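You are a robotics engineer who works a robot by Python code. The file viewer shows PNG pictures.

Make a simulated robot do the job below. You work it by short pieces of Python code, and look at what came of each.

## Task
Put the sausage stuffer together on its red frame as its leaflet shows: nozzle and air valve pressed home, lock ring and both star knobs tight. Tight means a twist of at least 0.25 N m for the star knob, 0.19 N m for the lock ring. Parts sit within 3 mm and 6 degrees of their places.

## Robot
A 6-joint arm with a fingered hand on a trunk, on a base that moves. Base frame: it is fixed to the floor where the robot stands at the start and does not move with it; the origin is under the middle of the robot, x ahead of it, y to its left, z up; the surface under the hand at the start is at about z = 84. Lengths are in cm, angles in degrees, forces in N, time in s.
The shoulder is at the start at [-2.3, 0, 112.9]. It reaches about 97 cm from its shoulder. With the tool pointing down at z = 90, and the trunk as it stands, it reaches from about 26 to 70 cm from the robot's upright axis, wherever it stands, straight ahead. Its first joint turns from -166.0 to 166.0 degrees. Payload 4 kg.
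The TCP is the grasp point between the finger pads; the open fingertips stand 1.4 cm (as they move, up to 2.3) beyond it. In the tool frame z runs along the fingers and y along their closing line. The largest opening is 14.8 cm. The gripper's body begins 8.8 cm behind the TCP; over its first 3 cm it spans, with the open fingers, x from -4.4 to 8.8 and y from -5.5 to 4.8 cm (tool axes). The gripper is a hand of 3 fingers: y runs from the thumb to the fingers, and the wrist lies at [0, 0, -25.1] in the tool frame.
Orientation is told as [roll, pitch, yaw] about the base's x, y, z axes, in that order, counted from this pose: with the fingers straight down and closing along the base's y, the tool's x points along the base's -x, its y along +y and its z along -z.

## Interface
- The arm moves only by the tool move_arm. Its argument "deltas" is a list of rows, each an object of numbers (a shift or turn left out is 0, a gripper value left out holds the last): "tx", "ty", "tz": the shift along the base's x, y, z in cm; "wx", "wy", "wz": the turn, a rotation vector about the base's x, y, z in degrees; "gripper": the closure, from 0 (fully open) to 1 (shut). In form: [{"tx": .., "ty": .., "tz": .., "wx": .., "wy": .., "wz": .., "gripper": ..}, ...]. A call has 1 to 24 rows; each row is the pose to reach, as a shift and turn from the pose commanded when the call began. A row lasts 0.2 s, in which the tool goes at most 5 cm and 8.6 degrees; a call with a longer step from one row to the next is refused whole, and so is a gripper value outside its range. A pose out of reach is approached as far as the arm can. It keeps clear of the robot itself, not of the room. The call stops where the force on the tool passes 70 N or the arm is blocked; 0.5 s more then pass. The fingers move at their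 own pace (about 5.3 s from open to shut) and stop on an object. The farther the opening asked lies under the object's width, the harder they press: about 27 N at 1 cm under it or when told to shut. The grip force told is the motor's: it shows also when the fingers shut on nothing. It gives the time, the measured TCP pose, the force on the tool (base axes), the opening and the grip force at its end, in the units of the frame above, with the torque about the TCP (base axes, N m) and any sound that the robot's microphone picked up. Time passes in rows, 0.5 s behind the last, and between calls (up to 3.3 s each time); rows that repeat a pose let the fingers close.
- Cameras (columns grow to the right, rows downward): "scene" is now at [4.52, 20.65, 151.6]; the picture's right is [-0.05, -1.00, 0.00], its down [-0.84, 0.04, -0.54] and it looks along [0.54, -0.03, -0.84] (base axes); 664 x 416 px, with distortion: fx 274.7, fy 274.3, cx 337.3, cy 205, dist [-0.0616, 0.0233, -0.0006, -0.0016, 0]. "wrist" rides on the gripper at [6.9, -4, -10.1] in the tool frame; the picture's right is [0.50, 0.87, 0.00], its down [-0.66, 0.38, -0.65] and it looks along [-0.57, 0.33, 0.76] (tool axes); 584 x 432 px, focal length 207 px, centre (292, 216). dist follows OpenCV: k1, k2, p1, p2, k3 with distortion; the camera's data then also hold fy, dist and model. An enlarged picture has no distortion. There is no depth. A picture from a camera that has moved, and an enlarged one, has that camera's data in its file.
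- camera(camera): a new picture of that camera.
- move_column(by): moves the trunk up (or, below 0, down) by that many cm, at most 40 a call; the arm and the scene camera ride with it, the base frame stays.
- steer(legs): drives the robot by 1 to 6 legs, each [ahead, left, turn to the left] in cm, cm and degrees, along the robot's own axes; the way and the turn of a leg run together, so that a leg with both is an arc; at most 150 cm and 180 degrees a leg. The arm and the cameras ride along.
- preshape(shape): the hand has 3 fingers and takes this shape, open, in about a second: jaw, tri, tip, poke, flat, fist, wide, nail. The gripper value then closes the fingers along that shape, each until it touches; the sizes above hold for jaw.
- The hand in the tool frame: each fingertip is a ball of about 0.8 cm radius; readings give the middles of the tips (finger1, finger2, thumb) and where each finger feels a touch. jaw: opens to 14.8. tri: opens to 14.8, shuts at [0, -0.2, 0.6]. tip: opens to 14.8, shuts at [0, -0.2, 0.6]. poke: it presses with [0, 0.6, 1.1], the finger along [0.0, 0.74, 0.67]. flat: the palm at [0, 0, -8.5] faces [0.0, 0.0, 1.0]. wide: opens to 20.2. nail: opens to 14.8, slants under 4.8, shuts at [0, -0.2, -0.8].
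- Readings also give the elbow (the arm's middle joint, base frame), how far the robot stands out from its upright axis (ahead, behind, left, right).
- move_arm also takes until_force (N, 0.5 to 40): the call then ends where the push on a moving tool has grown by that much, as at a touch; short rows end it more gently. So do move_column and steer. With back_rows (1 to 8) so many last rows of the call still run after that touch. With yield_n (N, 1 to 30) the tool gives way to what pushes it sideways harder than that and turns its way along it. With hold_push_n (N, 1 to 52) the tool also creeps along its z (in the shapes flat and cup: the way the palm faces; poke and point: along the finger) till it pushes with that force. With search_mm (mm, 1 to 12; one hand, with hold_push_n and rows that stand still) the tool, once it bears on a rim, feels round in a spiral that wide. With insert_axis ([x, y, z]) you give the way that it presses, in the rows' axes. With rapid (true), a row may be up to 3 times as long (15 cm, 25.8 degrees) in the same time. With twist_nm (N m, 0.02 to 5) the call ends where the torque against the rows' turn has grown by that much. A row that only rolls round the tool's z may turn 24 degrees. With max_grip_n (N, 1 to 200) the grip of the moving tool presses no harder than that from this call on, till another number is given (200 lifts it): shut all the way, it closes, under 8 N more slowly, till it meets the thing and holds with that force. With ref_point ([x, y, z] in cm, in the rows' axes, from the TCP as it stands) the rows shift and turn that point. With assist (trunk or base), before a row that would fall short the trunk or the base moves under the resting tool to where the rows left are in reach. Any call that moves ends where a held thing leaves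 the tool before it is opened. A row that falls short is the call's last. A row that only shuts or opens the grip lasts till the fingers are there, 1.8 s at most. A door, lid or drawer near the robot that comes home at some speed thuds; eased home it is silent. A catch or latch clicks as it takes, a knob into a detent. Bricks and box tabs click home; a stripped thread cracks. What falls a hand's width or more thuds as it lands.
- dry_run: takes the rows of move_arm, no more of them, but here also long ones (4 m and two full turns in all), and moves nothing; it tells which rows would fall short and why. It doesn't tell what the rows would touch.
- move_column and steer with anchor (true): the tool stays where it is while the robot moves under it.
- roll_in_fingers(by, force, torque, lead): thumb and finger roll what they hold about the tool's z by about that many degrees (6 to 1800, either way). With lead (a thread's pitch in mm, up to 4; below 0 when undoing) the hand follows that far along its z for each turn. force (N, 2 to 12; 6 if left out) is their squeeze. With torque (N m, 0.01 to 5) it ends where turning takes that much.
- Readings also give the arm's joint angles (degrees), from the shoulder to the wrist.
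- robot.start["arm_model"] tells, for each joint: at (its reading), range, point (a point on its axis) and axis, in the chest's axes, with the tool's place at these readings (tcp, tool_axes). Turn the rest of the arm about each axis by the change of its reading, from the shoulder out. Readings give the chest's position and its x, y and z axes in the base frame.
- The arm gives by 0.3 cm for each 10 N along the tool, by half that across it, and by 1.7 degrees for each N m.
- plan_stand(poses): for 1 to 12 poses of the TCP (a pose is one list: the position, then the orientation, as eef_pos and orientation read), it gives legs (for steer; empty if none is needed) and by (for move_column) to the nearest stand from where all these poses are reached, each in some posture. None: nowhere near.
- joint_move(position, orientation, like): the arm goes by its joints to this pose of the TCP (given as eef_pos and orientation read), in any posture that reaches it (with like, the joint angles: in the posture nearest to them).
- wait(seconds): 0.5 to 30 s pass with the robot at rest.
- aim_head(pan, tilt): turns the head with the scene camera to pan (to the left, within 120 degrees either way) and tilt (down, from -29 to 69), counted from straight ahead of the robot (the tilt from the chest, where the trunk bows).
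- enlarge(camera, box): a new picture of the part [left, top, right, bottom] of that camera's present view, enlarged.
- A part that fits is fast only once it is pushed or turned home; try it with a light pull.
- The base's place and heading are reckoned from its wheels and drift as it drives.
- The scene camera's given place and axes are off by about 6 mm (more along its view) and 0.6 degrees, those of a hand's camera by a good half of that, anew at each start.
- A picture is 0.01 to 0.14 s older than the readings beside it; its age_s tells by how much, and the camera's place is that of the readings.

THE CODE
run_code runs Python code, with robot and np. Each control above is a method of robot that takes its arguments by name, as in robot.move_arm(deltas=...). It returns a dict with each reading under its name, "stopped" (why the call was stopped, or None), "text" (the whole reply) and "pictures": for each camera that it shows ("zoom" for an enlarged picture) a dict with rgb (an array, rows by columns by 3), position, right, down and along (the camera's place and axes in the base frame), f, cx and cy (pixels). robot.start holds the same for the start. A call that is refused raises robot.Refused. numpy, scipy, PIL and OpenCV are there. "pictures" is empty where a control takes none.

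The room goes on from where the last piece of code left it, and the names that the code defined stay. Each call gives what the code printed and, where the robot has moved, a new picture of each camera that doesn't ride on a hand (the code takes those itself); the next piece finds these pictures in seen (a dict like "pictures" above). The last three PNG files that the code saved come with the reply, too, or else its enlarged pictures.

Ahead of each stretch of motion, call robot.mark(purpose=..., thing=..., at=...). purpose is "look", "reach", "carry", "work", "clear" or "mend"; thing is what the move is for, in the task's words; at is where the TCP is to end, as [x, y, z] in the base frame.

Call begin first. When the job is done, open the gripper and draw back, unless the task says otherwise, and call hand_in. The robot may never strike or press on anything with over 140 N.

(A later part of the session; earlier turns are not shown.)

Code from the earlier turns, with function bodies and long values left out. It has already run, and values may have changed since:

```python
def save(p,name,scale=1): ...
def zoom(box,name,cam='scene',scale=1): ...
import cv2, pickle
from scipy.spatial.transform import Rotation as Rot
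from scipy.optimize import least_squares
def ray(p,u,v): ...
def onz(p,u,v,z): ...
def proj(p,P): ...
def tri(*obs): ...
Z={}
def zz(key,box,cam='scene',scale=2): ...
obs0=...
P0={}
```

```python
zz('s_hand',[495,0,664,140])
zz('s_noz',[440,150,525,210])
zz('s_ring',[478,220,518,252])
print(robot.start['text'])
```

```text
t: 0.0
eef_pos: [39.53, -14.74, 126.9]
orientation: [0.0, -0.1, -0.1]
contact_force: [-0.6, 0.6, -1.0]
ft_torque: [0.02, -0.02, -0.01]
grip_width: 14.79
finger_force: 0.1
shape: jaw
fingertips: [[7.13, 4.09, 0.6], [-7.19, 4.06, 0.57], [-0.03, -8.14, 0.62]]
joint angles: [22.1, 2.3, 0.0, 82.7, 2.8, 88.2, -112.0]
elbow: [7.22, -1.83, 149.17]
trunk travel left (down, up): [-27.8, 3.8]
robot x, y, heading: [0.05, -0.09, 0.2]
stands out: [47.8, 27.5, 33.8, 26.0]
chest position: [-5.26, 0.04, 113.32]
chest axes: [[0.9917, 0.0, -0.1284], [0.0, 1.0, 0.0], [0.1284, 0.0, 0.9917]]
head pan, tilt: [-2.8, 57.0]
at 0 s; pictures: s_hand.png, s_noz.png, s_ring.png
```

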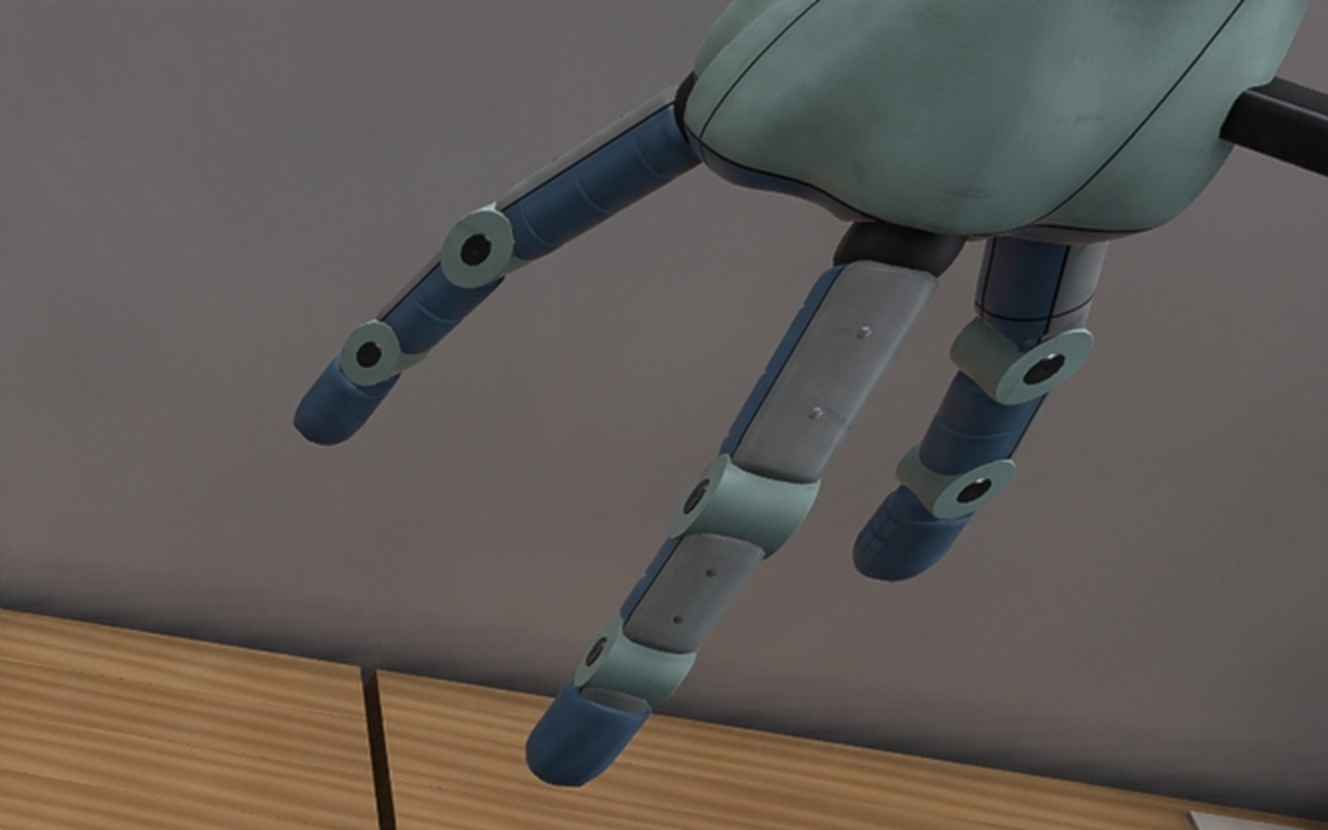

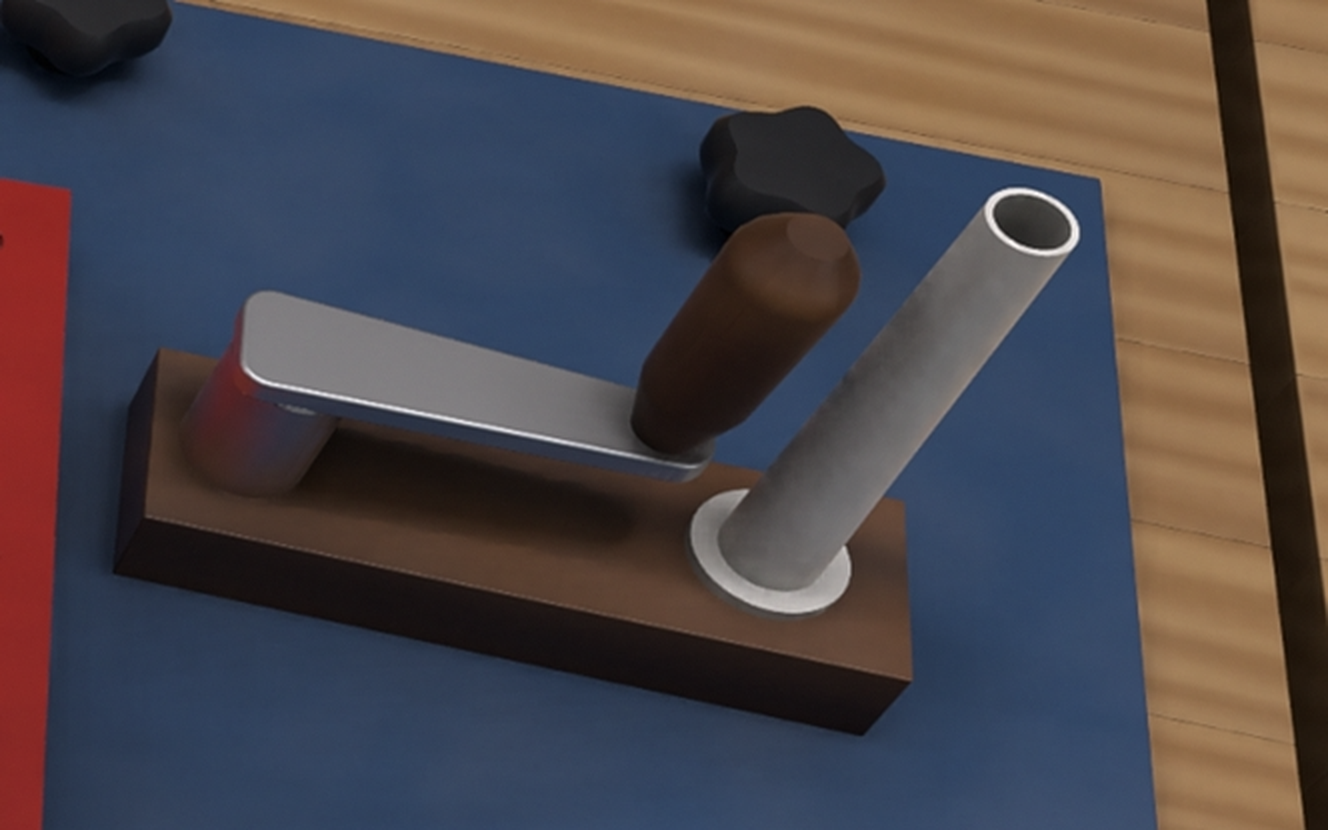

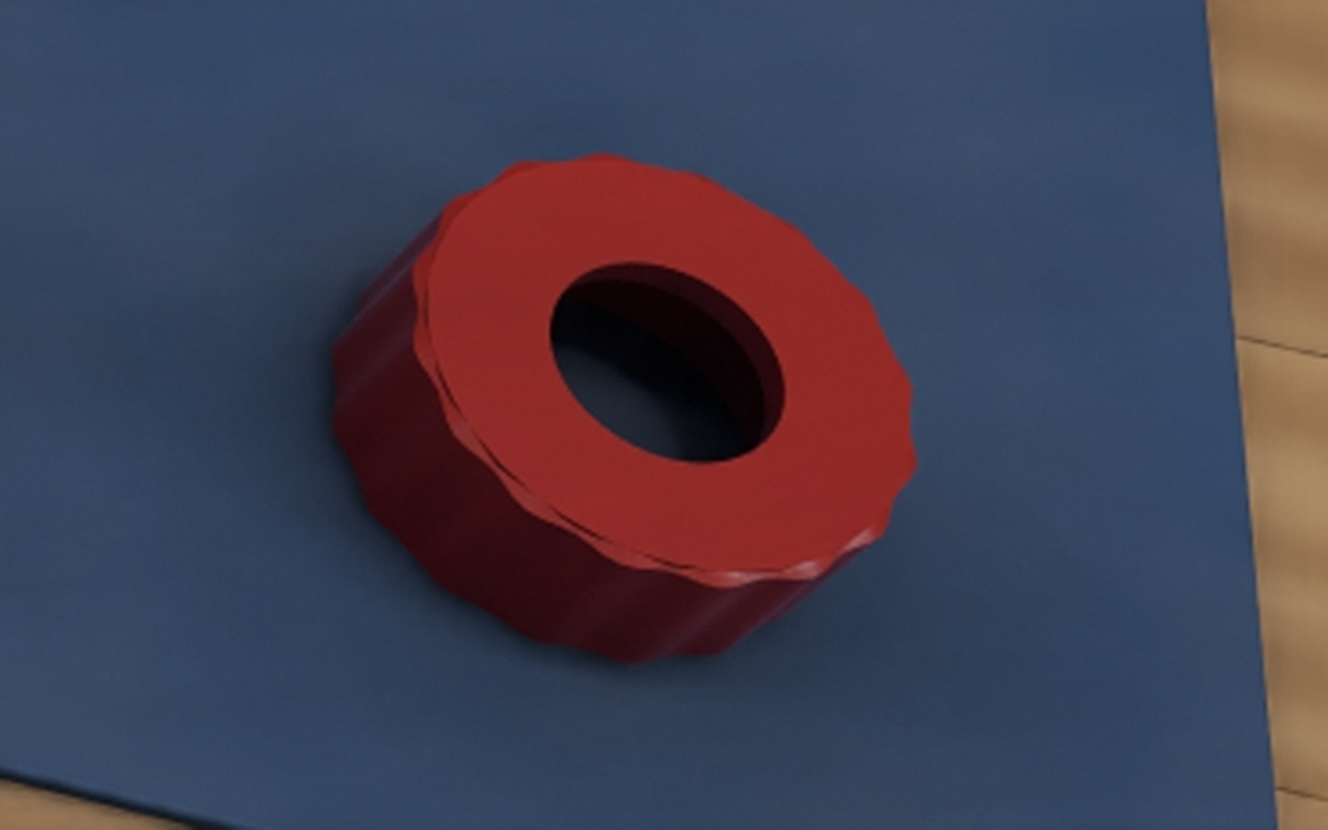

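```python
CAL={'scene':np.zeros(6),'wrist':np.zeros(6)}
for k in Z: Z[k]['cam']='scene' if k[0]=='s' else 'wrist'
def cor(p,c=None):
    c=CAL[p['cam']] if c is None else c
    R=np.stack([p['right'],p['down'],p['along']],1)
    U,_,Vt=np.linalg.svd(R);R=U@Vt
    q=dict(p); q['position']=np.array(p['position'])+R@c[3:]
    R2=R@Rot.from_rotvec(np.radians(c[:3])).as_matrix()
    q['right'],q['down'],q['along']=R2.T
    return q
R0=np.diag([-1.,1,-1])
def o2R(o): return Rot.from_euler('xyz',o,degrees=True).as_matrix()@R0
def R2o(R): return Rot.from_matrix(R@R0).as_euler('xyz',degrees=True)
st=robot.start
tips0=np.array(st['eef_pos'])+np.array(st['fingertips'])@o2R(st['orientation']).T
print(proj(Z['s_hand'],tips0)*2, 2*0.8*Z['s_hand']['f']/((tips0-Z['s_hand']['position'])@Z['s_hand']['along']))
names=list(obs0)
def res(x,verbose=False):
    cs={'scene':x[:6],'wrist':x[6:12]};P=dict(zip(names,x[12:].reshape(-1,3)));r=[]
    C={k:cor(Z[k],cs[Z[k]['cam']]) for k in Z}
    for k,o in obs0.items():
        for a,u,v in o: r+=list((proj(C[a],P[k])[0]-[u/2,v/2])/0.7)
    r+=list(((proj(C['s_hand'],tips0)-np.array([[572,745],[326,413],[893,545]])/2)/3).ravel())
    r+=list(x[:3]/0.45)+list(x[3:6]/[.45,.45,.8])+list(x[6:9]/0.3)+list(x[9:12]/[.25,.25,.4])
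    for g in (['matL_FR','matL_BR','matR_FL','matR_BL','matR_BR'],['screwFR','screwFL','screwBR'],['barN','barM','barF'],['knob1','knob2'],['studL','studR'],['shoulderL','shoulderR']):
        z=np.array([P[k][2] for k in g]); r+=list((z-z.mean())/0.03)
    for a,b in (('studL','shoulderL'),('studR','shoulderR'),('noztip','nozfl')): r+=list((P[a]-P[b])[:2]/0.03)
    r+=list(((P['studL']+P['studR'])-(P['screwFL']+P['screwBR']))[:2]/0.05)
    return np.array(r)
x0=np.r_[np.zeros(12),np.array([P0[k] for k in names]).ravel()]
s=least_squares(res,x0,loss='soft_l1')
print(s.x[:12],s.cost); CAL['scene']=s.x[:6].copy();CAL['wrist']=s.x[6:12].copy()
P1=dict(zip(names,s.x[12:].reshape(-1,3)))
rr=res(s.x)
for i,k in enumerate(names): print(k,P1[k],rr[4*i:4*i+4])
print(rr[4*len(names):4*len(names)+6])
sc=dict(st['pictures']['scene'])
for px in [(277,271),(262,266),(432,315),(447,319),(368,355),(420,352),(135,230)]: print(px,onz(sc,*px,0))
zz('s_floor',[200,190,664,416]);Z['s_floor']['cam']='scene'
```

```text
[[564.17  753.854]
 [328.581 418.055]
 [881.176 558.253]] [33.207 27.489 29.833]
[-0.055 -0.32   0.499  0.098 -0.196  0.028  0.162 -0.096 -0.16   0.009 -0.23  -0.135] 8.79308904819555
screwFR [56.887 -1.843 84.375] [-0.012 -0.318  0.141 -0.271]
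screwFL [64.    18.835 84.379] [-0.194 -0.062 -0.202 -0.222]
screwBR [69.899 -6.316 84.377] [-0.099 -0.188 -0.024 -0.194]
notchR [60.235  6.124 88.54 ] [-0.117 -0.327  0.045 -0.429]
notchL [61.656 10.548 88.679] [-0.201 -0.685  0.091 -1.08 ]
studL [ 70.008  15.058 109.492] [ 0.163  0.852 -0.236  1.346]
studR [ 63.895  -2.539 109.501] [ 0.57  -0.156  0.167 -0.502]
shoulderL [ 70.012  15.057 105.869] [-0.274 -0.208  0.073 -0.891]
shoulderR [ 63.888  -2.547 105.853] [-0.188  0.033  0.06   0.653]
matL_FR [50.33  27.095 83.435] [ 0.004  0.084 -0.031  0.054]
matL_BR [84.635 15.39  83.435] [ 0.119  0.338 -0.02   0.351]
stem [58.238 32.687 87.198] [ 0.084  0.265 -0.034  0.257]
valve [67.865 40.266 85.652] [ 0.169  0.806 -0.103  0.823]
matR_FL [37.584 -1.649 83.432] [-0.023 -0.683  0.34  -0.501]
matR_BL [ 71.752 -13.526  83.438] [-0.194  0.57  -0.491  0.357]
matR_BR [ 62.219 -41.116  83.436] [-0.117  0.02  -0.089 -0.049]
barN [42.459 -7.238 85.504] [ 0.13  -0.028  0.131  0.089]
barM [51.342 -9.886 85.506] [ 0.039  0.173 -0.058  0.183]
barF [ 60.302 -12.55   85.506] [-0.224 -0.242 -0.077 -0.453]
ring [ 35.485 -24.366  85.557] [0.336 0.355 0.048 0.422]
noztip [ 49.995 -27.335  96.729] [-0.018  0.077  0.008  0.221]
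nozfl [ 49.997 -27.333  86.007] [ 0.185  0.162 -0.008  0.031]
crankh [ 51.149 -24.24   95.123] [-0.061 -0.1    0.002 -0.115]
knob1 [ 68.072 -17.179  85.296] [ 0.419 -0.114  0.447  0.228]
knob2 [ 61.426 -32.372  85.302] [-0.054  1.383 -0.455  0.848]
blkFR [ 46.606 -29.248  85.779] [-0.066 -0.084 -0.006 -0.099]
blkFL [ 51.9   -14.052  85.624] [ 0.12   0.214 -0.008  0.285]
[-0.045  0.368  0.962 -0.363 -0.322  0.19 ]
(277, 271) [59.435 52.495  0.   ]
(262, 266) [62.815 61.396  0.   ]
(432, 315) [ 30.914 -30.882   0.   ]
(447, 319) [ 28.397 -38.413   0.   ]
(368, 355) [13.985  4.991  0.   ]
(420, 352) [ 13.777 -20.977   0.   ]
(135, 230) [ 89.956 145.243   0.   ]
at 0 s; pictures: s_floor.png
```

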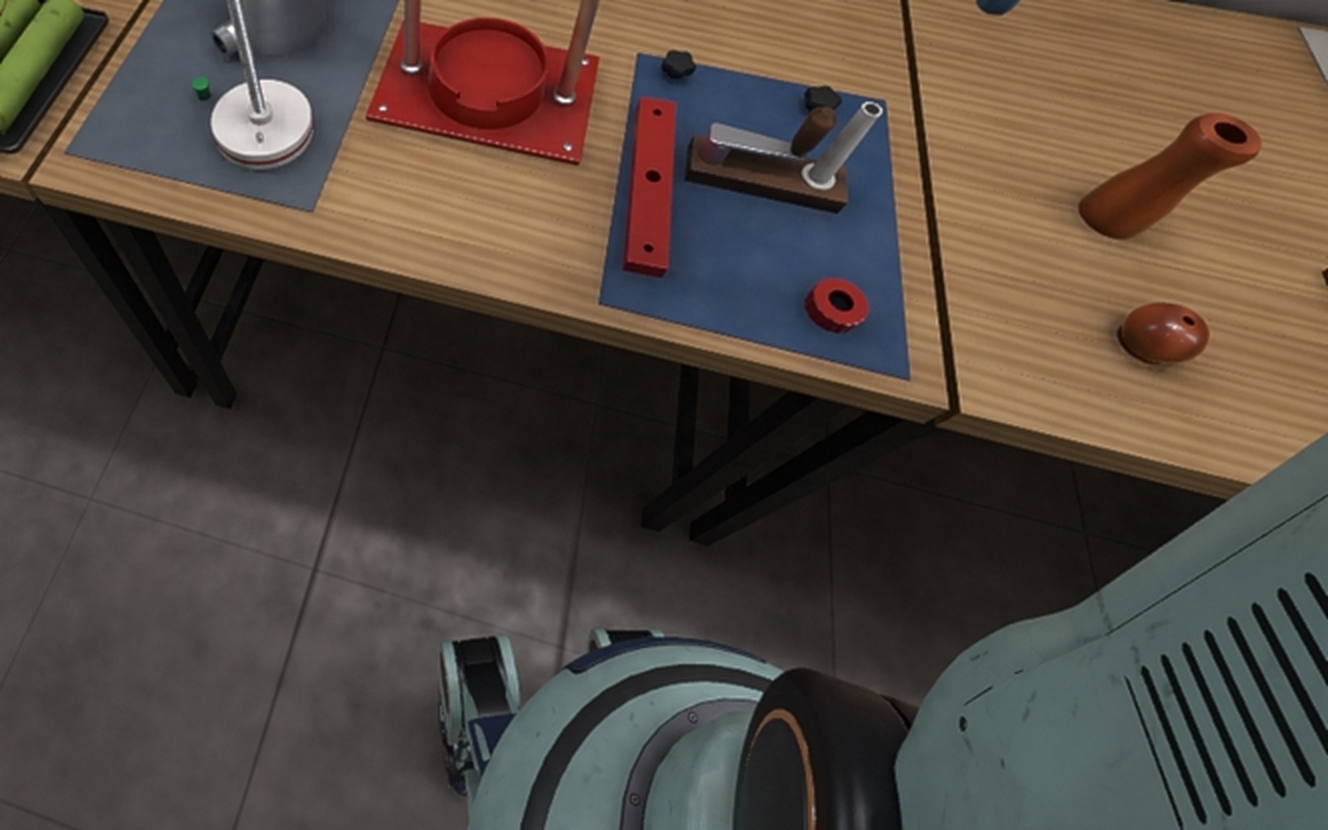

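```python
def fitcirc(obs,c0,r0,n=(0,0,1),fixz=None):
    # obs: list of (key,[(u,v)...]) in 2x pixels; horizontal circle
    def rs(x):
        z=x[2] if fixz is None else fixz; r=[]
        for k,pts in obs:
            p=cor(Z[k])
            for u,v in pts:
                P=onz(p,u/2,v/2,z); r.append(np.hypot(*(P-x[:3])[:2])-x[3])
        return r
    s=least_squares(rs,np.r_[c0,r0]); 
    if fixz is not None: s.x[2]=fixz
    return s.x,np.round(s.fun,2)
print('cyl rim',fitcirc([('s_left',[(350,126),(462,201),(599,115),(482,43),(390,186),(560,177),(400,63),(570,67)]),('w_cyl',[(660,667),(773,728),(640,807),(560,686),(740,686),(735,779),(550,793)])],[76,31,99],5.3))
print('cup outer',fitcirc([('s_plate',[(665,92),(406,272),(945,305),(527,445),(715,484),(850,447),(450,387),(500,133),(850,145)]),('w_plate',[(640,417),(733,432),(834,575),(600,745),(480,458),(760,702),(480,724)])],[67,6,88.6],5.8))
print('cup floor',fitcirc([('s_plate',[(660,149),(432,300),(913,340),(500,192),(840,212)]),('w_plate',[(600,708),(805,570),(740,664),(480,682)])],[67,6,87.6],5.4))
print('cup floor edge',fitcirc([('s_plate',[(527,483),(610,515),(705,521)]),('w_plate',[(735,414),(785,447),(815,490)])],[67,6,87.6],5.8))
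print('notch floor R',tri((cor(Z['s_plate']),712/2,521/2),(cor(Z['w_plate']),733/2,414/2)))
print('piston top',fitcirc([('s_left',[(358,575),(587,562),(480,480),(468,657),(390,510),(560,508),(395,638),(555,627)]),('w_cyl',[(733,330),(990,295),(840,407),(870,220),(770,258),(960,357),(960,240)])],[61,33,85.6],5))
print('ring hole',fitcirc([('s_ring',[(549,335),(637,262),(785,395),(700,464),(590,420),(740,303)])],[35,-24,85.6],1.2,fixz=85.56))
print('ring out',fitcirc([('s_ring',[(427,290),(600,160),(908,440),(760,574),(520,480),(810,240)])],[35,-24,85.6],2.6,fixz=85.56))
print('noz tip',fitcirc([('s_noz',[(985,213),(1025,187),(1080,230),(1042,256)])],[50,-27,96],1,fixz=96.73))
print('noz fl',fitcirc([('s_noz',[(691,535),(790,613),(851,570),(720,588),(735,490)])],[50,-27,86],1.6,fixz=86.0))
print('noz base',fitcirc([('s_noz',[(720,545),(780,590),(745,578),(815,577)])],[50,-27,86],1.1,fixz=86.0))
print('valve',fitcirc([('s_left',[(313,489),(354,488),(334,475),(333,503)])],[68,40,86],1,fixz=85.65))
print('handle', tri((cor(Z['s_left']),620/2,88/2),(cor(Z['w_cyl']),430/2,712/2)))
print('outlet', tri((cor(Z['s_left']),377/2,400/2),(cor(Z['w_cyl']),768/2,503/2)))
for px in [(30,185),(950,402)]: print('edge',onz(cor(Z['s_floor']),px[0]/2,px[1]/2,83.3))
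zz('s_out',[262,122,298,166]);Z['s_out']['cam']='scene'
zz('w_out',[345,240,392,272],'wrist');Z['w_out']['cam']='wrist'
zz('s_rod',[264,100,296,130]);Z['s_rod']['cam']='scene'
```

```text
cyl rim (array([79.944, 31.455, 98.605,  6.19 ]), array([-0.04,  0.04, -0.03,  0.11,  0.04,  0.2 ,  0.1 , -0.06, -0.05, -0.07,  0.08,  0.12, -0.25,  0.12, -0.3 ]))
cup outer (array([66.861,  6.256, 88.697,  6.775]), array([ 0.08,  0.01, -0.06,  0.01,  0.  ,  0.01,  0.03,  0.02,  0.07, -0.04,  0.17, -0.05, -0.21, -0.13, -0.02,  0.11]))
cup floor (array([67.074,  6.254, 87.193,  6.16 ]), array([-0.03, -0.1 ,  0.04, -0.02, -0.12,  0.01,  0.06,  0.01,  0.16]))
cup floor edge (array([65.96 ,  6.567, 87.264,  5.798]), array([-0.  ,  0.  ,  0.01, -0.  , -0.01,  0.01]))
notch floor R (array([60.034,  6.116, 87.475]), [0.05, 0.05])
piston top (array([61.929, 32.742, 85.894,  5.894]), array([-0.16, -0.2 , -0.01, -0.2 ,  0.11, -0.24, -0.26, -0.06, -0.24, -0.04,  0.23,  0.39,  0.43,  0.21,  0.04]))
ring hole (array([ 35.485, -24.379,  85.56 ,   1.205]), array([-0.02, -0.01, -0.01, -0.01,  0.02,  0.02]))
ring out (array([ 35.486, -24.394,  85.56 ,   2.442]), array([ 0.  , -0.01, -0.03,  0.03, -0.02,  0.02]))
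noz tip (array([ 50.052, -27.389,  96.73 ,   0.883]), array([-0.01,  0.01, -0.01,  0.01]))
noz fl (array([ 49.964, -27.281,  86.   ,   1.679]), array([-0.02, -0.01, -0.  ,  0.03,  0.01]))
noz base (array([ 49.953, -27.264,  86.   ,   1.041]), array([ 0.,  0., -0., -0.]))
valve (array([67.882, 40.258, 85.65 ,  1.027]), array([ 0.04,  0.04, -0.04, -0.04]))
handle (array([86.158, 24.441, 95.887]), [0.12, 0.12])
outlet (array([73.833, 38.336, 86.155]), [0.07, 0.07])
edge [55.824 58.79  83.3  ]
edge [ 25.695 -32.01   83.3  ]
at 0 s; pictures: s_out.png, w_out.png, s_rod.png
```

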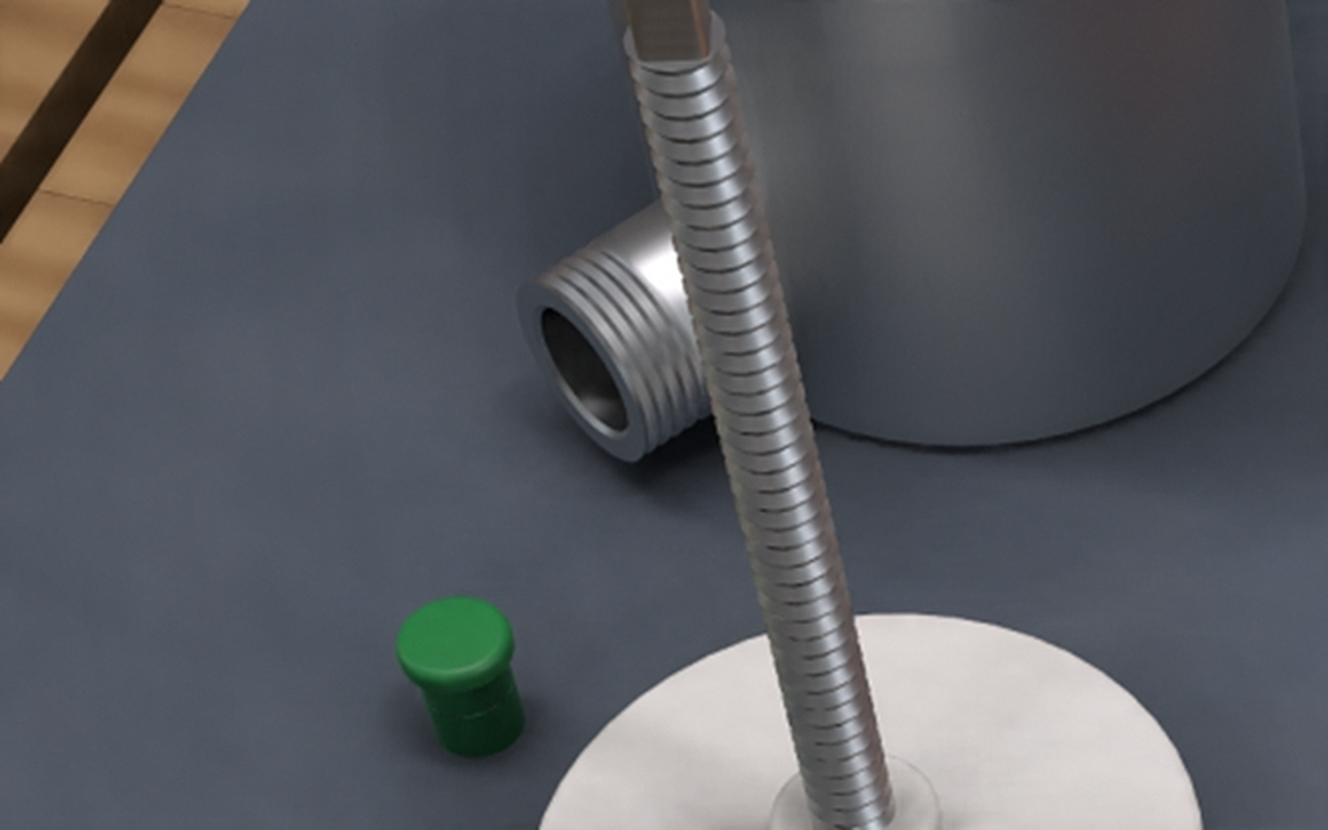

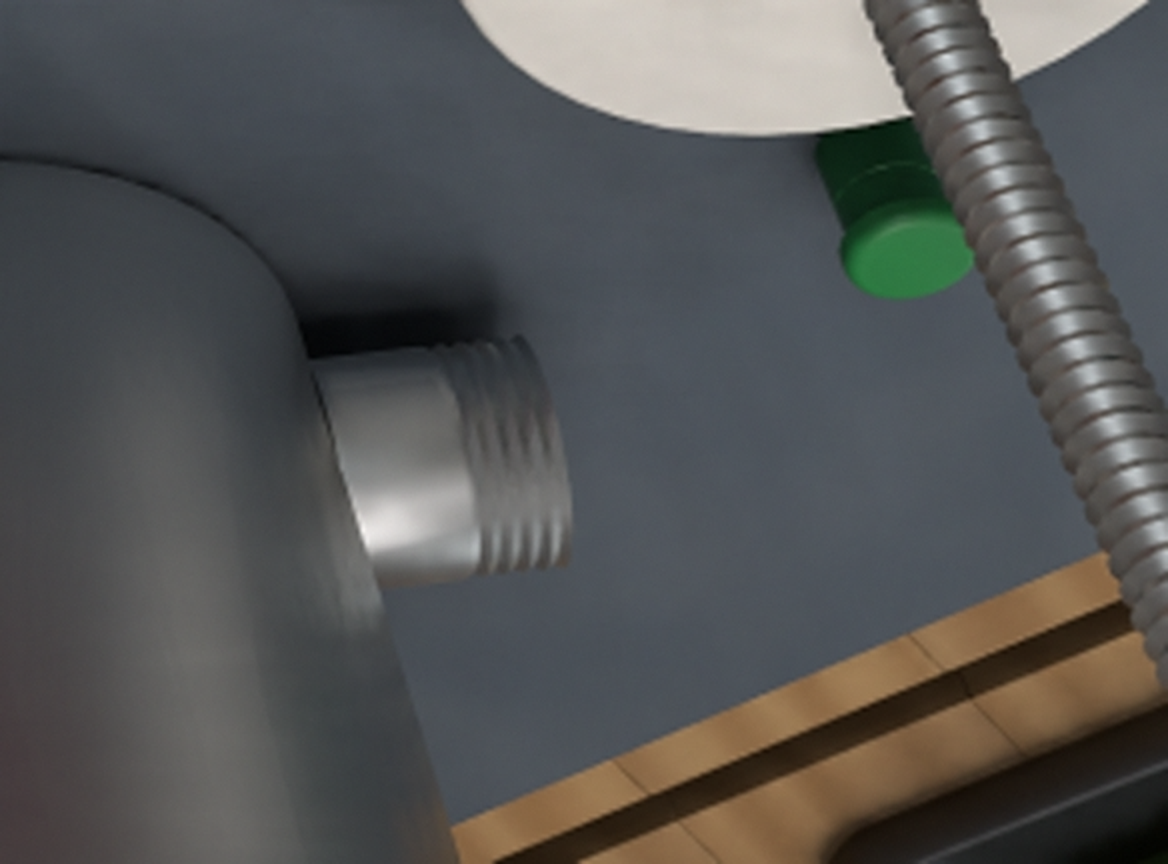

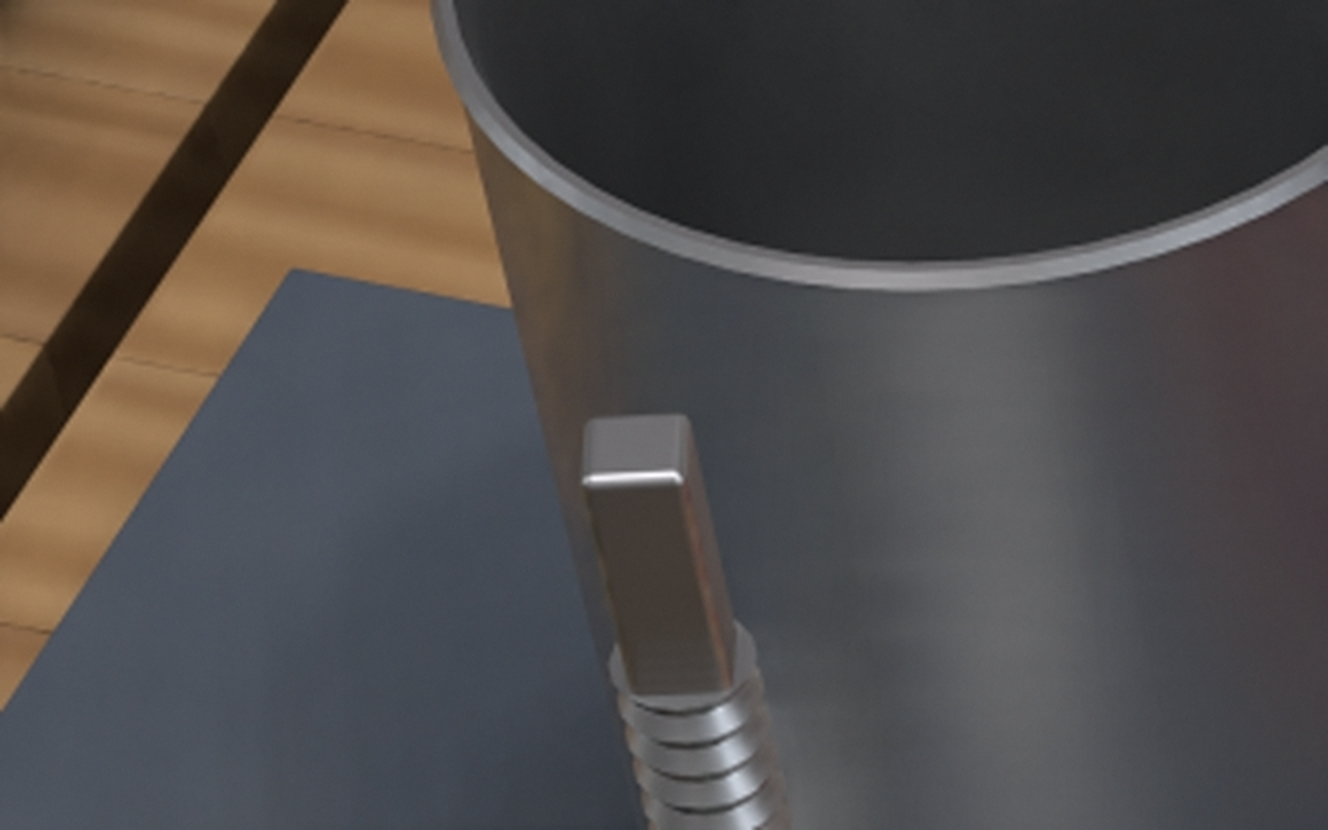

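```python
AM=robot.start['arm_model']
AX=np.array(AM['axis']);PT=np.array(AM['point']);AT=np.array(AM['at']);RG=np.array(AM['range'])
TA=np.array(AM['tool_axes'])
CH0=np.array(st['chest axes']).T; CP0=np.array(st['chest position'])
print(CP0+CH0@np.array(AM['tcp']), CH0@TA.T, CH0@TA)
def fk(q):
    p=np.array(AM['tcp'],float);R=TA.T.copy();pts=PT.copy()
    for i in range(6,-1,-1):
        if i==2: continue
        r=Rot.from_rotvec(AX[i]/np.linalg.norm(AX[i])*np.radians(q[i]-AT[i])).as_matrix()
        p=PT[i]+r@(p-PT[i]);R=r@R; pts[i+1:]=PT[i]+(pts[i+1:]-PT[i])@r.T
    return p,R,pts
IDX=[0,1,3,4,5,6]
def ik(P,R,q0,cp=None,ch=None):
    cp=CP0 if cp is None else cp; ch=CH0 if ch is None else ch
    Pc=ch.T@(np.array(P)-cp);Rc=ch.T@R
    def f(x):
        q=np.zeros(7);q[IDX]=x;p,r,_=fk(q)
        return np.r_[p-Pc,30*Rot.from_matrix(r@Rc.T).as_rotvec(),1e-4*(x-np.array(q0)[IDX])]
    s=least_squares(f,np.array(q0,float)[IDX]);q=np.zeros(7);q[IDX]=s.x
    return q,np.linalg.norm(s.fun[:6])
def Rz(a): return Rot.from_euler('z',a,degrees=True).as_matrix()
def Rax(ax,a): ax=np.array(ax,float);return Rot.from_rotvec(ax/np.linalg.norm(ax)*np.radians(a)).as_matrix()
FC=np.array([66.95,6.26,0]);FA=-19.1
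nU=Rz(FA)[:,0];nV=Rz(FA)[:,1];nZ=np.array([0,0,1.])
def Rhor(roll=0,tilt=0):
    # tool z along nU, thumb up at roll 0; tilt: pointing down by tilt (before roll)
    z=nU;y=-nZ;x=np.cross(y,z);R=np.stack([x,y,z],1)
    return Rax(nU,roll)@Rax(nV,tilt)@R
pose=lambda P,R:[float(x) for x in list(P)+list(R2o(R))]
cyl=[79.9,31.5,97.2,0,0,-18.5]; cylup=[79.9,31.5,105,0,0,-18.5]; put=[66.95,6.26,101.2,0,0,10.9]
h1=pose(FC-24*nU+90.1*nZ,Rhor()); h2=pose(FC-9.5*nU+90.1*nZ,Rhor())
noz=[50,-27.3,91,0,0,0];ring=[35.5,-24.4,85.6,0,0,0]
k1=[68,-17.2,85.4,0,0,0];k2=[61.4,-32.4,85.4,0,0,0];pl=[70,15,114,0,0,0];pis=[66.95,6.26,126,0,0,0];val=[67.9,40.3,85.5,0,0,0]
for nm,ps in dict(cyl=[cyl,cylup,put],h=[h1,h2,noz,ring],a=[cyl,cylup,put,h1,h2,noz,ring],rest=[k1,k2,pl,pis,val],all=[cyl,cylup,put,h1,h2,noz,ring,k1,k2,pl,pis,val]).items():
    r=robot.plan_stand(poses=ps); print(nm,r['text'])
for b in [(0,0),(14,12),(18,0),(20,-4),(16,4)]:
    print('stand',b,'u',np.array([*b,0])@nU)
    for nm,p in dict(cyl=cyl,cylup=cylup,put=put,h1=h1,h2=h2,noz=noz,ring=ring,pis=pis,val=val).items():
        q0=[0,20,0,90,0,60,-100] if nm[0]!='h' else [-40,40,0,120,-60,-70,0]
        q,e=ik(p[:3],o2R(p[3:]),q0,CP0+[*b,0]); print('  ',nm,np.round(q),round(e,2))
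```

```text
[ 39.594 -14.78  126.903] [[-1.    -0.     0.001]
 [-0.     1.     0.   ]
 [-0.001 -0.    -1.   ]] [[-0.967 -0.    -0.256]
 [-0.     1.    -0.   ]
 [ 0.256  0.    -0.967]]
cyl legs: [[30.0, 22.5, 0.0]]
by: 0.0
h legs: []
by: 0.0
a legs: [[22.5, 7.5, 0.0], [0.0, 0.0, 30.0]]
by: 0.0
rest legs: [[22.5, 7.5, 0.0]]
by: 0.0
all legs: [[22.5, 7.5, 0.0], [0.0, 0.0, 30.0]]
by: 0.0
stand (0, 0) u 0.0
   cyl [-21.  71.   0.  12.  -3.  75. -50.] 12.36
   cylup [-22.  66.   0.  12.  -3.  79. -50.] 13.26
   put [ -5.  54.   0.  36.  -1.  82. -96.] 0.0
   h1 [ -41.   61.    0.  127. -119.  100.    9.] 0.0
   h2 [ -24.   60.    0.  112. -137.   91.   -3.] 0.0
   noz [  28.   41.    0.   83.    5.   50. -121.] 0.0
   ring [  33.   32.    0.  115.    9.   27. -131.] 0.0
   pis [ -6.  47.   0.  12.  -1. 107. -85.] 5.5
   val [-30.  80.   0.  12.  -4.  74. -60.] 6.57
stand (14, 12) u 9.302669982456184
   cyl [-16.  61.   0.  30.  -2.  82. -55.] 0.0
   cylup [-17.  64.   0.  12.  -2.  97. -55.] 0.42
   put [   6.   27.    0.   88.    1.   58. -108.] 0.0
   h1 [ -41.   75.    0.  149. -107.  115.   45.] 0.0
   h2 [ -12.   63.    0.  139. -145.  115.   15.] 0.0
   noz [  46.   37.    0.   93.    8.   45. -141.] 0.0
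   ring [  57.   33.    0.  118.   15.   25. -160.] 0.0
   pis [  7.  22.   0.  55.   1.  96. -96.] 0.0
   val [-27.  51.   0.  71.  -4.  51. -61.] 0.0
stand (18, 0) u 17.009080418835552
   cyl [-27.  65.   0.  23.  -3.  86. -45.] 0.0
   cylup [-27.  64.   0.  12.  -3.  96. -45.] 0.85
   put [ -7.  22.   0.  97.  -1.  54. -93.] 0.0
   h1 [-71.  68.   0. 139. -87.  96.  30.] 0.0
   h2 [ -39.   63.    0.  136. -118.  106.   19.] 0.0
   noz [  39.   25.    0.  117.    9.   32. -136.] 0.0
   ring [  51.   24.    0.  141.   28.   12. -169.] 0.0
   pis [ -8.  14.   0.  67.  -1.  91. -82.] 0.0
   val [-38.  57.   0.  61.  -5.  56. -50.] 0.0
stand (20, -4) u 20.20784983906703
   cyl [-30.  66.   0.  21.  -4.  87. -41.] 0.0
   cylup [-31.  64.   0.  12.  -4.  96. -41.] 0.93
   put [-12.  20.   0. 100.  -2.  52. -88.] 0.0
   h1 [-78.  67.   0. 135. -81.  94.  24.] 0.0
   h2 [ -48.   63.    0.  134. -110.  103.   18.] 0.0
   noz [  36.   21.    0.  125.    9.   29. -134.] 0.0
   ring [  49.   22.    0.  148.   47.    8. -185.] 0.0
   pis [-13.  12.   0.  71.  -2.  90. -77.] 0.0
   val [-41.  59.   0.  57.  -6.  59. -46.] 0.0
stand (16, 4) u 13.810310998604077
   cyl [-23.  66.   0.  19.  -3.  87. -48.] 0.0
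   cylup [-23.  64.   0.  12.  -3.  96. -49.] 0.98
   put [ -2.  24.   0.  93.  -0.  55. -98.] 0.0
   h1 [-62.  70.   0. 143. -94. 101.  36.] 0.0
   h2 [ -30.   63.    0.  137. -127.  109.   18.] 0.0
   noz [  41.   29.    0.  109.    8.   37. -138.] 0.0
   ring [  52.   27.    0.  133.   21.   17. -162.] 0.0
   pis [ -3.  17.   0.  62.  -0.  93. -87.] 0.0
   val [-34.  56.   0.  64.  -5.  55. -53.] 0.0
at 0 s; pictures: scene
```

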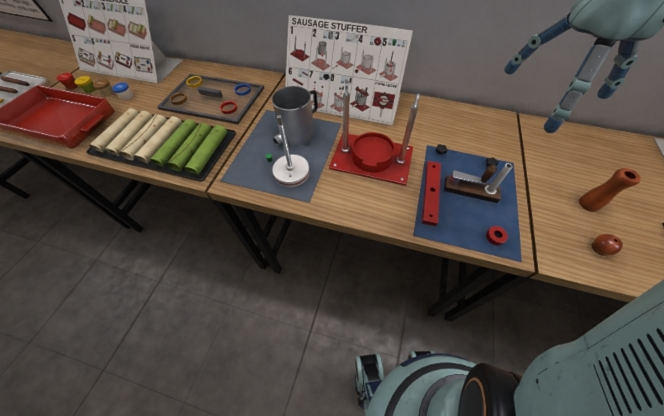

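```python
from scipy.spatial.transform import Slerp
LAST=dict(st)
def curPR(): return np.array(LAST['eef_pos'],float),o2R(LAST['orientation'])
def row(P,R,P0_,R0_,g=None):
    d=np.array(P)-P0_;w=np.degrees(Rot.from_matrix(R@R0_.T).as_rotvec())
    r=dict(tx=d[0],ty=d[1],tz=d[2],wx=w[0],wy=w[1],wz=w[2])
    if g is not None: r['gripper']=g
    return {k:float(v) for k,v in r.items()}
def dense(wps,blend=6):
    # corner-rounded path through waypoints (P,R)
    Ps=[np.array(w[0],float) for w in wps];Rs=Rot.from_matrix([w[1] for w in wps]);n=len(Ps)
    sl=Slerp(np.arange(n),Rs);ts=np.linspace(0,n-1,200*(n-1)+1)
    P=np.array([np.interp(ts,np.arange(n),[p[i] for p in Ps]) for i in range(3)]).T
    for i in range(1,n-1):
        bl=blend[i-1] if hasattr(blend,'__len__') else blend
        la=np.linalg.norm(Ps[i]-Ps[i-1]);lb=np.linalg.norm(Ps[i+1]-Ps[i])
        if la<1e-6 or lb<1e-6 or bl<=0: continue
        fa=min(.5,bl/la);fb=min(.5,bl/lb);A=Ps[i]+(Ps[i-1]-Ps[i])*fa;B=Ps[i]+(Ps[i+1]-Ps[i])*fb
        m=(ts>=i-fa)&(ts<=i+fb);s=np.interp(ts[m],[i-fa,i,i+fb],[0,.5,1])[:,None]
        P[m]=(1-s)**2*A+2*s*(1-s)*Ps[i]+s**2*B
    return ts,P,sl
def plan(wps,v=4.0,w=7.5,blend=6,start=None,ease=2):
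    wps=[start or curPR()]+list(wps);ts,P,sl=dense(wps,blend);R=sl(ts)
    dp=np.linalg.norm(np.diff(P,axis=0),axis=1)/v;dr=np.degrees((R[1:]*R[:-1].inv()).magnitude())/w
    S=np.r_[0,np.cumsum(np.maximum(np.maximum(dp,dr),1e-9))];L=S[-1]
    n=1
    while True:
        k=np.arange(n);prof=np.minimum(1,np.minimum((k+1)/(ease+0.5),(n-k)/(ease+1))) if ease else np.ones(n)
        if prof.sum()>=L-1e-6: break
        n+=1
    s=np.cumsum(prof)/prof.sum()*L;t=np.clip(np.interp(s,S,ts),0,ts[-1])
    return [(np.array([np.interp(x,ts,P[:,i]) for i in range(3)]),sl([x]).as_matrix()[0]) for x in t]
KEYS=['t','eef_pos','orientation','contact_force','ft_torque','grip_width','finger_force','fingertips','joint angles']
SKIP=('elbow','trunk travel','robot x','stands out','chest','head pan','shape')
def show(r):
    print(' | '.join(l for l in r['text'].split('\n') if not l.startswith(SKIP)))
def upd(r,quiet=False):
    LAST.update({k:v for k,v in r.items() if k!='pictures'})
    if not quiet: show(r)
    return r
def run(path,g=None,quiet=False,**kw):
    P_,R_=curPR();n=len(path);nc=-(-n//24);sz=-(-n//nc)
    gs=g if hasattr(g,'__len__') else [g]*n
    for i in range(0,n,sz):
        ch=path[i:i+sz]
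        r=robot.move_arm(deltas=[row(P,R,P_,R_,gg) for (P,R),gg in zip(ch,gs[i:i+sz])],**kw)
        upd(r,quiet or (i+sz<n and not r['stopped']))
        if r['stopped']: print('STOPPED',r['stopped']);break
        P_,R_=ch[-1]
    return r
def go(wps,g=None,v=4.0,w=7.5,blend=6,ease=2,**kw): return run(plan(wps,v,w,blend,ease=ease),g,**kw)
def dry(wps,shift=(0,0,0)):
    P_,R_=curPR();print(robot.dry_run(deltas=[row(np.array(P)-shift,R,P_,R_) for P,R in wps])['text'])
def chk(path,shift=(0,0,0),every=3,q=None):
    q=np.array(LAST['joint angles']) if q is None else q
    for i,(P,R) in enumerate(path):
        q,e=ik(P,R,q,np.array(LAST['chest position'])+shift,np.array(LAST['chest axes']).T)
        if i%every==0 or i==len(path)-1 or e>0.05: print('  ',i,np.round(P,1),np.round(q),round(e,2))
    return q
def Rd(yaw): return o2R([0,0,yaw])
A=(18,11,0)
dry([([79.9,31.5,104],Rd(-18.5)),([79.9,31.5,97],Rd(-18.5)),([67,6,101],Rd(11))],A)
B=(10,5,0)
dry([([79.9,31.5,97],Rd(-18.5))],B)
def ringpose(s,roll,tilt=24,d=1.8):
    R=Rhor(roll,tilt);C=FC-s*nU+90.1*nZ
    return C-R@np.array([0,d,0.6]),R
w=[(np.array([45,0,105.]),Rd(-90)),ringpose(24,-70),ringpose(9,-70),ringpose(9,-35),ringpose(9,0),ringpose(9,35),ringpose(9,70)]
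dry(w,B)
P_,R_=curPR();chk(plan(w,start=(P_+B,R_)),B,4)
```

```text
every row is in reach
fingertips at the last pose, as now bent (base frame): [[41.3, -2.4, 100.4], [55.2, 0.3, 100.4], [50.6, -13.1, 100.4]]
would fall short: row 1 (row 1: the arm is stretched; short by 8.0 cm and 3.0 degrees; no clear posture reaches the last pose from here; it does with the base 20.0 cm ahead and 0.0 to the left; it does with the tool turned by [13.0, -27.0, 0.0] degrees about the base axes; with assist the robot looks for a place from which the rows are in reach)
fingertips at the last pose, as now bent (base frame): [[64.5, 32.6, 96.4], [78.0, 28.1, 96.4], [67.3, 18.6, 96.4]]
would fall short: row 7 (row 7: joint 4 at its end (1 is at the shoulder); short by 1.2 cm and 38.0 degrees; another posture of the arm reaches the last pose; with assist the robot looks for a place from which the rows are in reach)
fingertips at the last pose, as now bent (base frame): [[47.4, 4.0, 82.7], [49.0, 8.6, 96.0], [49.5, -5.3, 93.2]]
   0 [ 49.4  -9.4 126.2] [  22.    2.    0.   85.    3.   87. -109.] 0.0
   4 [ 48.   -6.4 119.3] [ 18.  -1.   0. 100.   2.  75. -77.] 0.0
   8 [ 46.5  -3.1 112.1] [ 13.  -2.   0. 112.   2.  62. -43.] 0.0
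   12 [ 45.3   0.6 105.3] [  8.   0.   0. 122.   2.  50.  -8.] 0.0
   16 [ 45.    3.1 102.3] [ 11.  -5.   0. 139.  30.  25. -13.] 0.0
   20 [45.   6.  99.6] [   5.   -4.    0.  156.  151.   20. -107.] 0.0
   24 [45.   9.  96.9] [ -17.   17.    0.  165.  200.   66. -109.] 0.0
   28 [45.1 11.9 94.2] [-42.  41.   0. 155. 238.  86. -79.] 0.0
   32 [46.  13.8 92.2] [-49.  51.   0. 136. 265.  87. -66.] 0.0
   36 [57.2 11.5 90.8] [-35.  53.   0. 120. 257.  86. -74.] 0.0
   40 [59.  10.3 91.5] [-30.  45.   0. 126. 246.  74. -48.] 0.0
   44 [58.7  9.5 91.9] [-24.  39.   0. 135. 229.  69. -15.] 0.0
   48 [58.4  8.6 91.8] [-15.  39.   0. 141. 206.  74.  21.] 0.0
   52 [58.2  7.9 91.3] [ -7.  46.   0. 143. 187.  90.  51.] 0.0
   56 [58.   7.5 90.7] [ -2.  54.   0. 140. 178. 103.  71.] 0.0
at 0 s; pictures: scene
```

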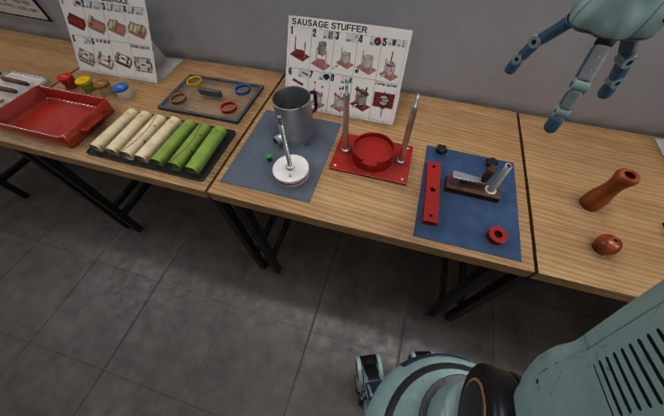

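```python
robot.mark(purpose='reach',thing='cylinder',at=[79.9,31.5,97.0])
upd(robot.steer(legs=[[19,11,0]]),True);print(LAST['text'])
STAND=1
for k in Z: Z[k]['stand']=0
def zz(key,box,cam='scene',scale=2):
    Z[key]=zoom([float(b) for b in box],key+'.png',cam,scale);Z[key].update(cam=cam,stand=STAND,eef=curPR(),tips=np.array(LAST['fingertips'])); return Z[key]
def full(key,cam='wrist',scale=2):
    r=robot.camera(camera=cam);Z[key]=dict(r['pictures'][cam]);Z[key].update(cam=cam,stand=STAND,eef=curPR(),tips=np.array(LAST['fingertips']))
    if scale: save(Z[key],key+'.png',scale)
    return Z[key]
def zat(key,P,half,cam='scene',scale=2):
    p=cor(full('_tmp',cam,0));uv=proj(p,P)[0];dep=(np.array(P)-p['position'])@p['along']
    if cam=='scene':
        xy=(uv-[p['cx'],p['cy']])/p['f'];r2=xy@xy;uv=np.array([p['cx'],p['cy']])+p['f']*xy*(1-.0616*r2+.0233*r2*r2)
    H,W=p['rgb'].shape[:2];h=min(p['f']*half/dep,H/2);w=h*W/H
    uv=np.clip(uv,[w,h],[W-w,H-h])
    return zz(key,[uv[0]-w,uv[1]-h,uv[0]+w,uv[1]+h],cam,scale)
zat('s1_plate',[67,6.3,92],16);zat('s1_cyl',[74,34,91],15);zat('w1_plate',[67,6.3,88],17,'wrist')
```

```text
t: 2.0
eef_pos: [59.3, -3.86, 126.84]
orientation: [0.0, 0.0, -0.1]
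contact_force: [0.2, -0.3, -0.1]
ft_torque: [-0.02, 0.01, -0.01]
grip_width: 14.79
finger_force: 0.1
shape: jaw
fingertips: [[7.13, 4.09, 0.6], [-7.19, 4.06, 0.57], [-0.03, -8.14, 0.62]]
joint angles: [22.1, 2.3, 0.0, 82.6, 2.8, 88.2, -112.0]
elbow: [26.94, 9.13, 149.3]
trunk travel left (down, up): [-27.8, 3.8]
robot x, y, heading: [19.49, 10.87, -0.1]
stands out: [47.9, 27.5, 33.8, 26.0]
chest position: [14.44, 10.95, 113.21]
chest axes: [[0.9917, 0.0001, -0.1289], [-0.0001, 1.0, -0.0003], [0.1289, 0.0003, 0.9917]]
head pan, tilt: [-2.8, 57.0]
at 2 s; pictures: scene, s1_plate.png, s1_cyl.png, w1_plate.png
```

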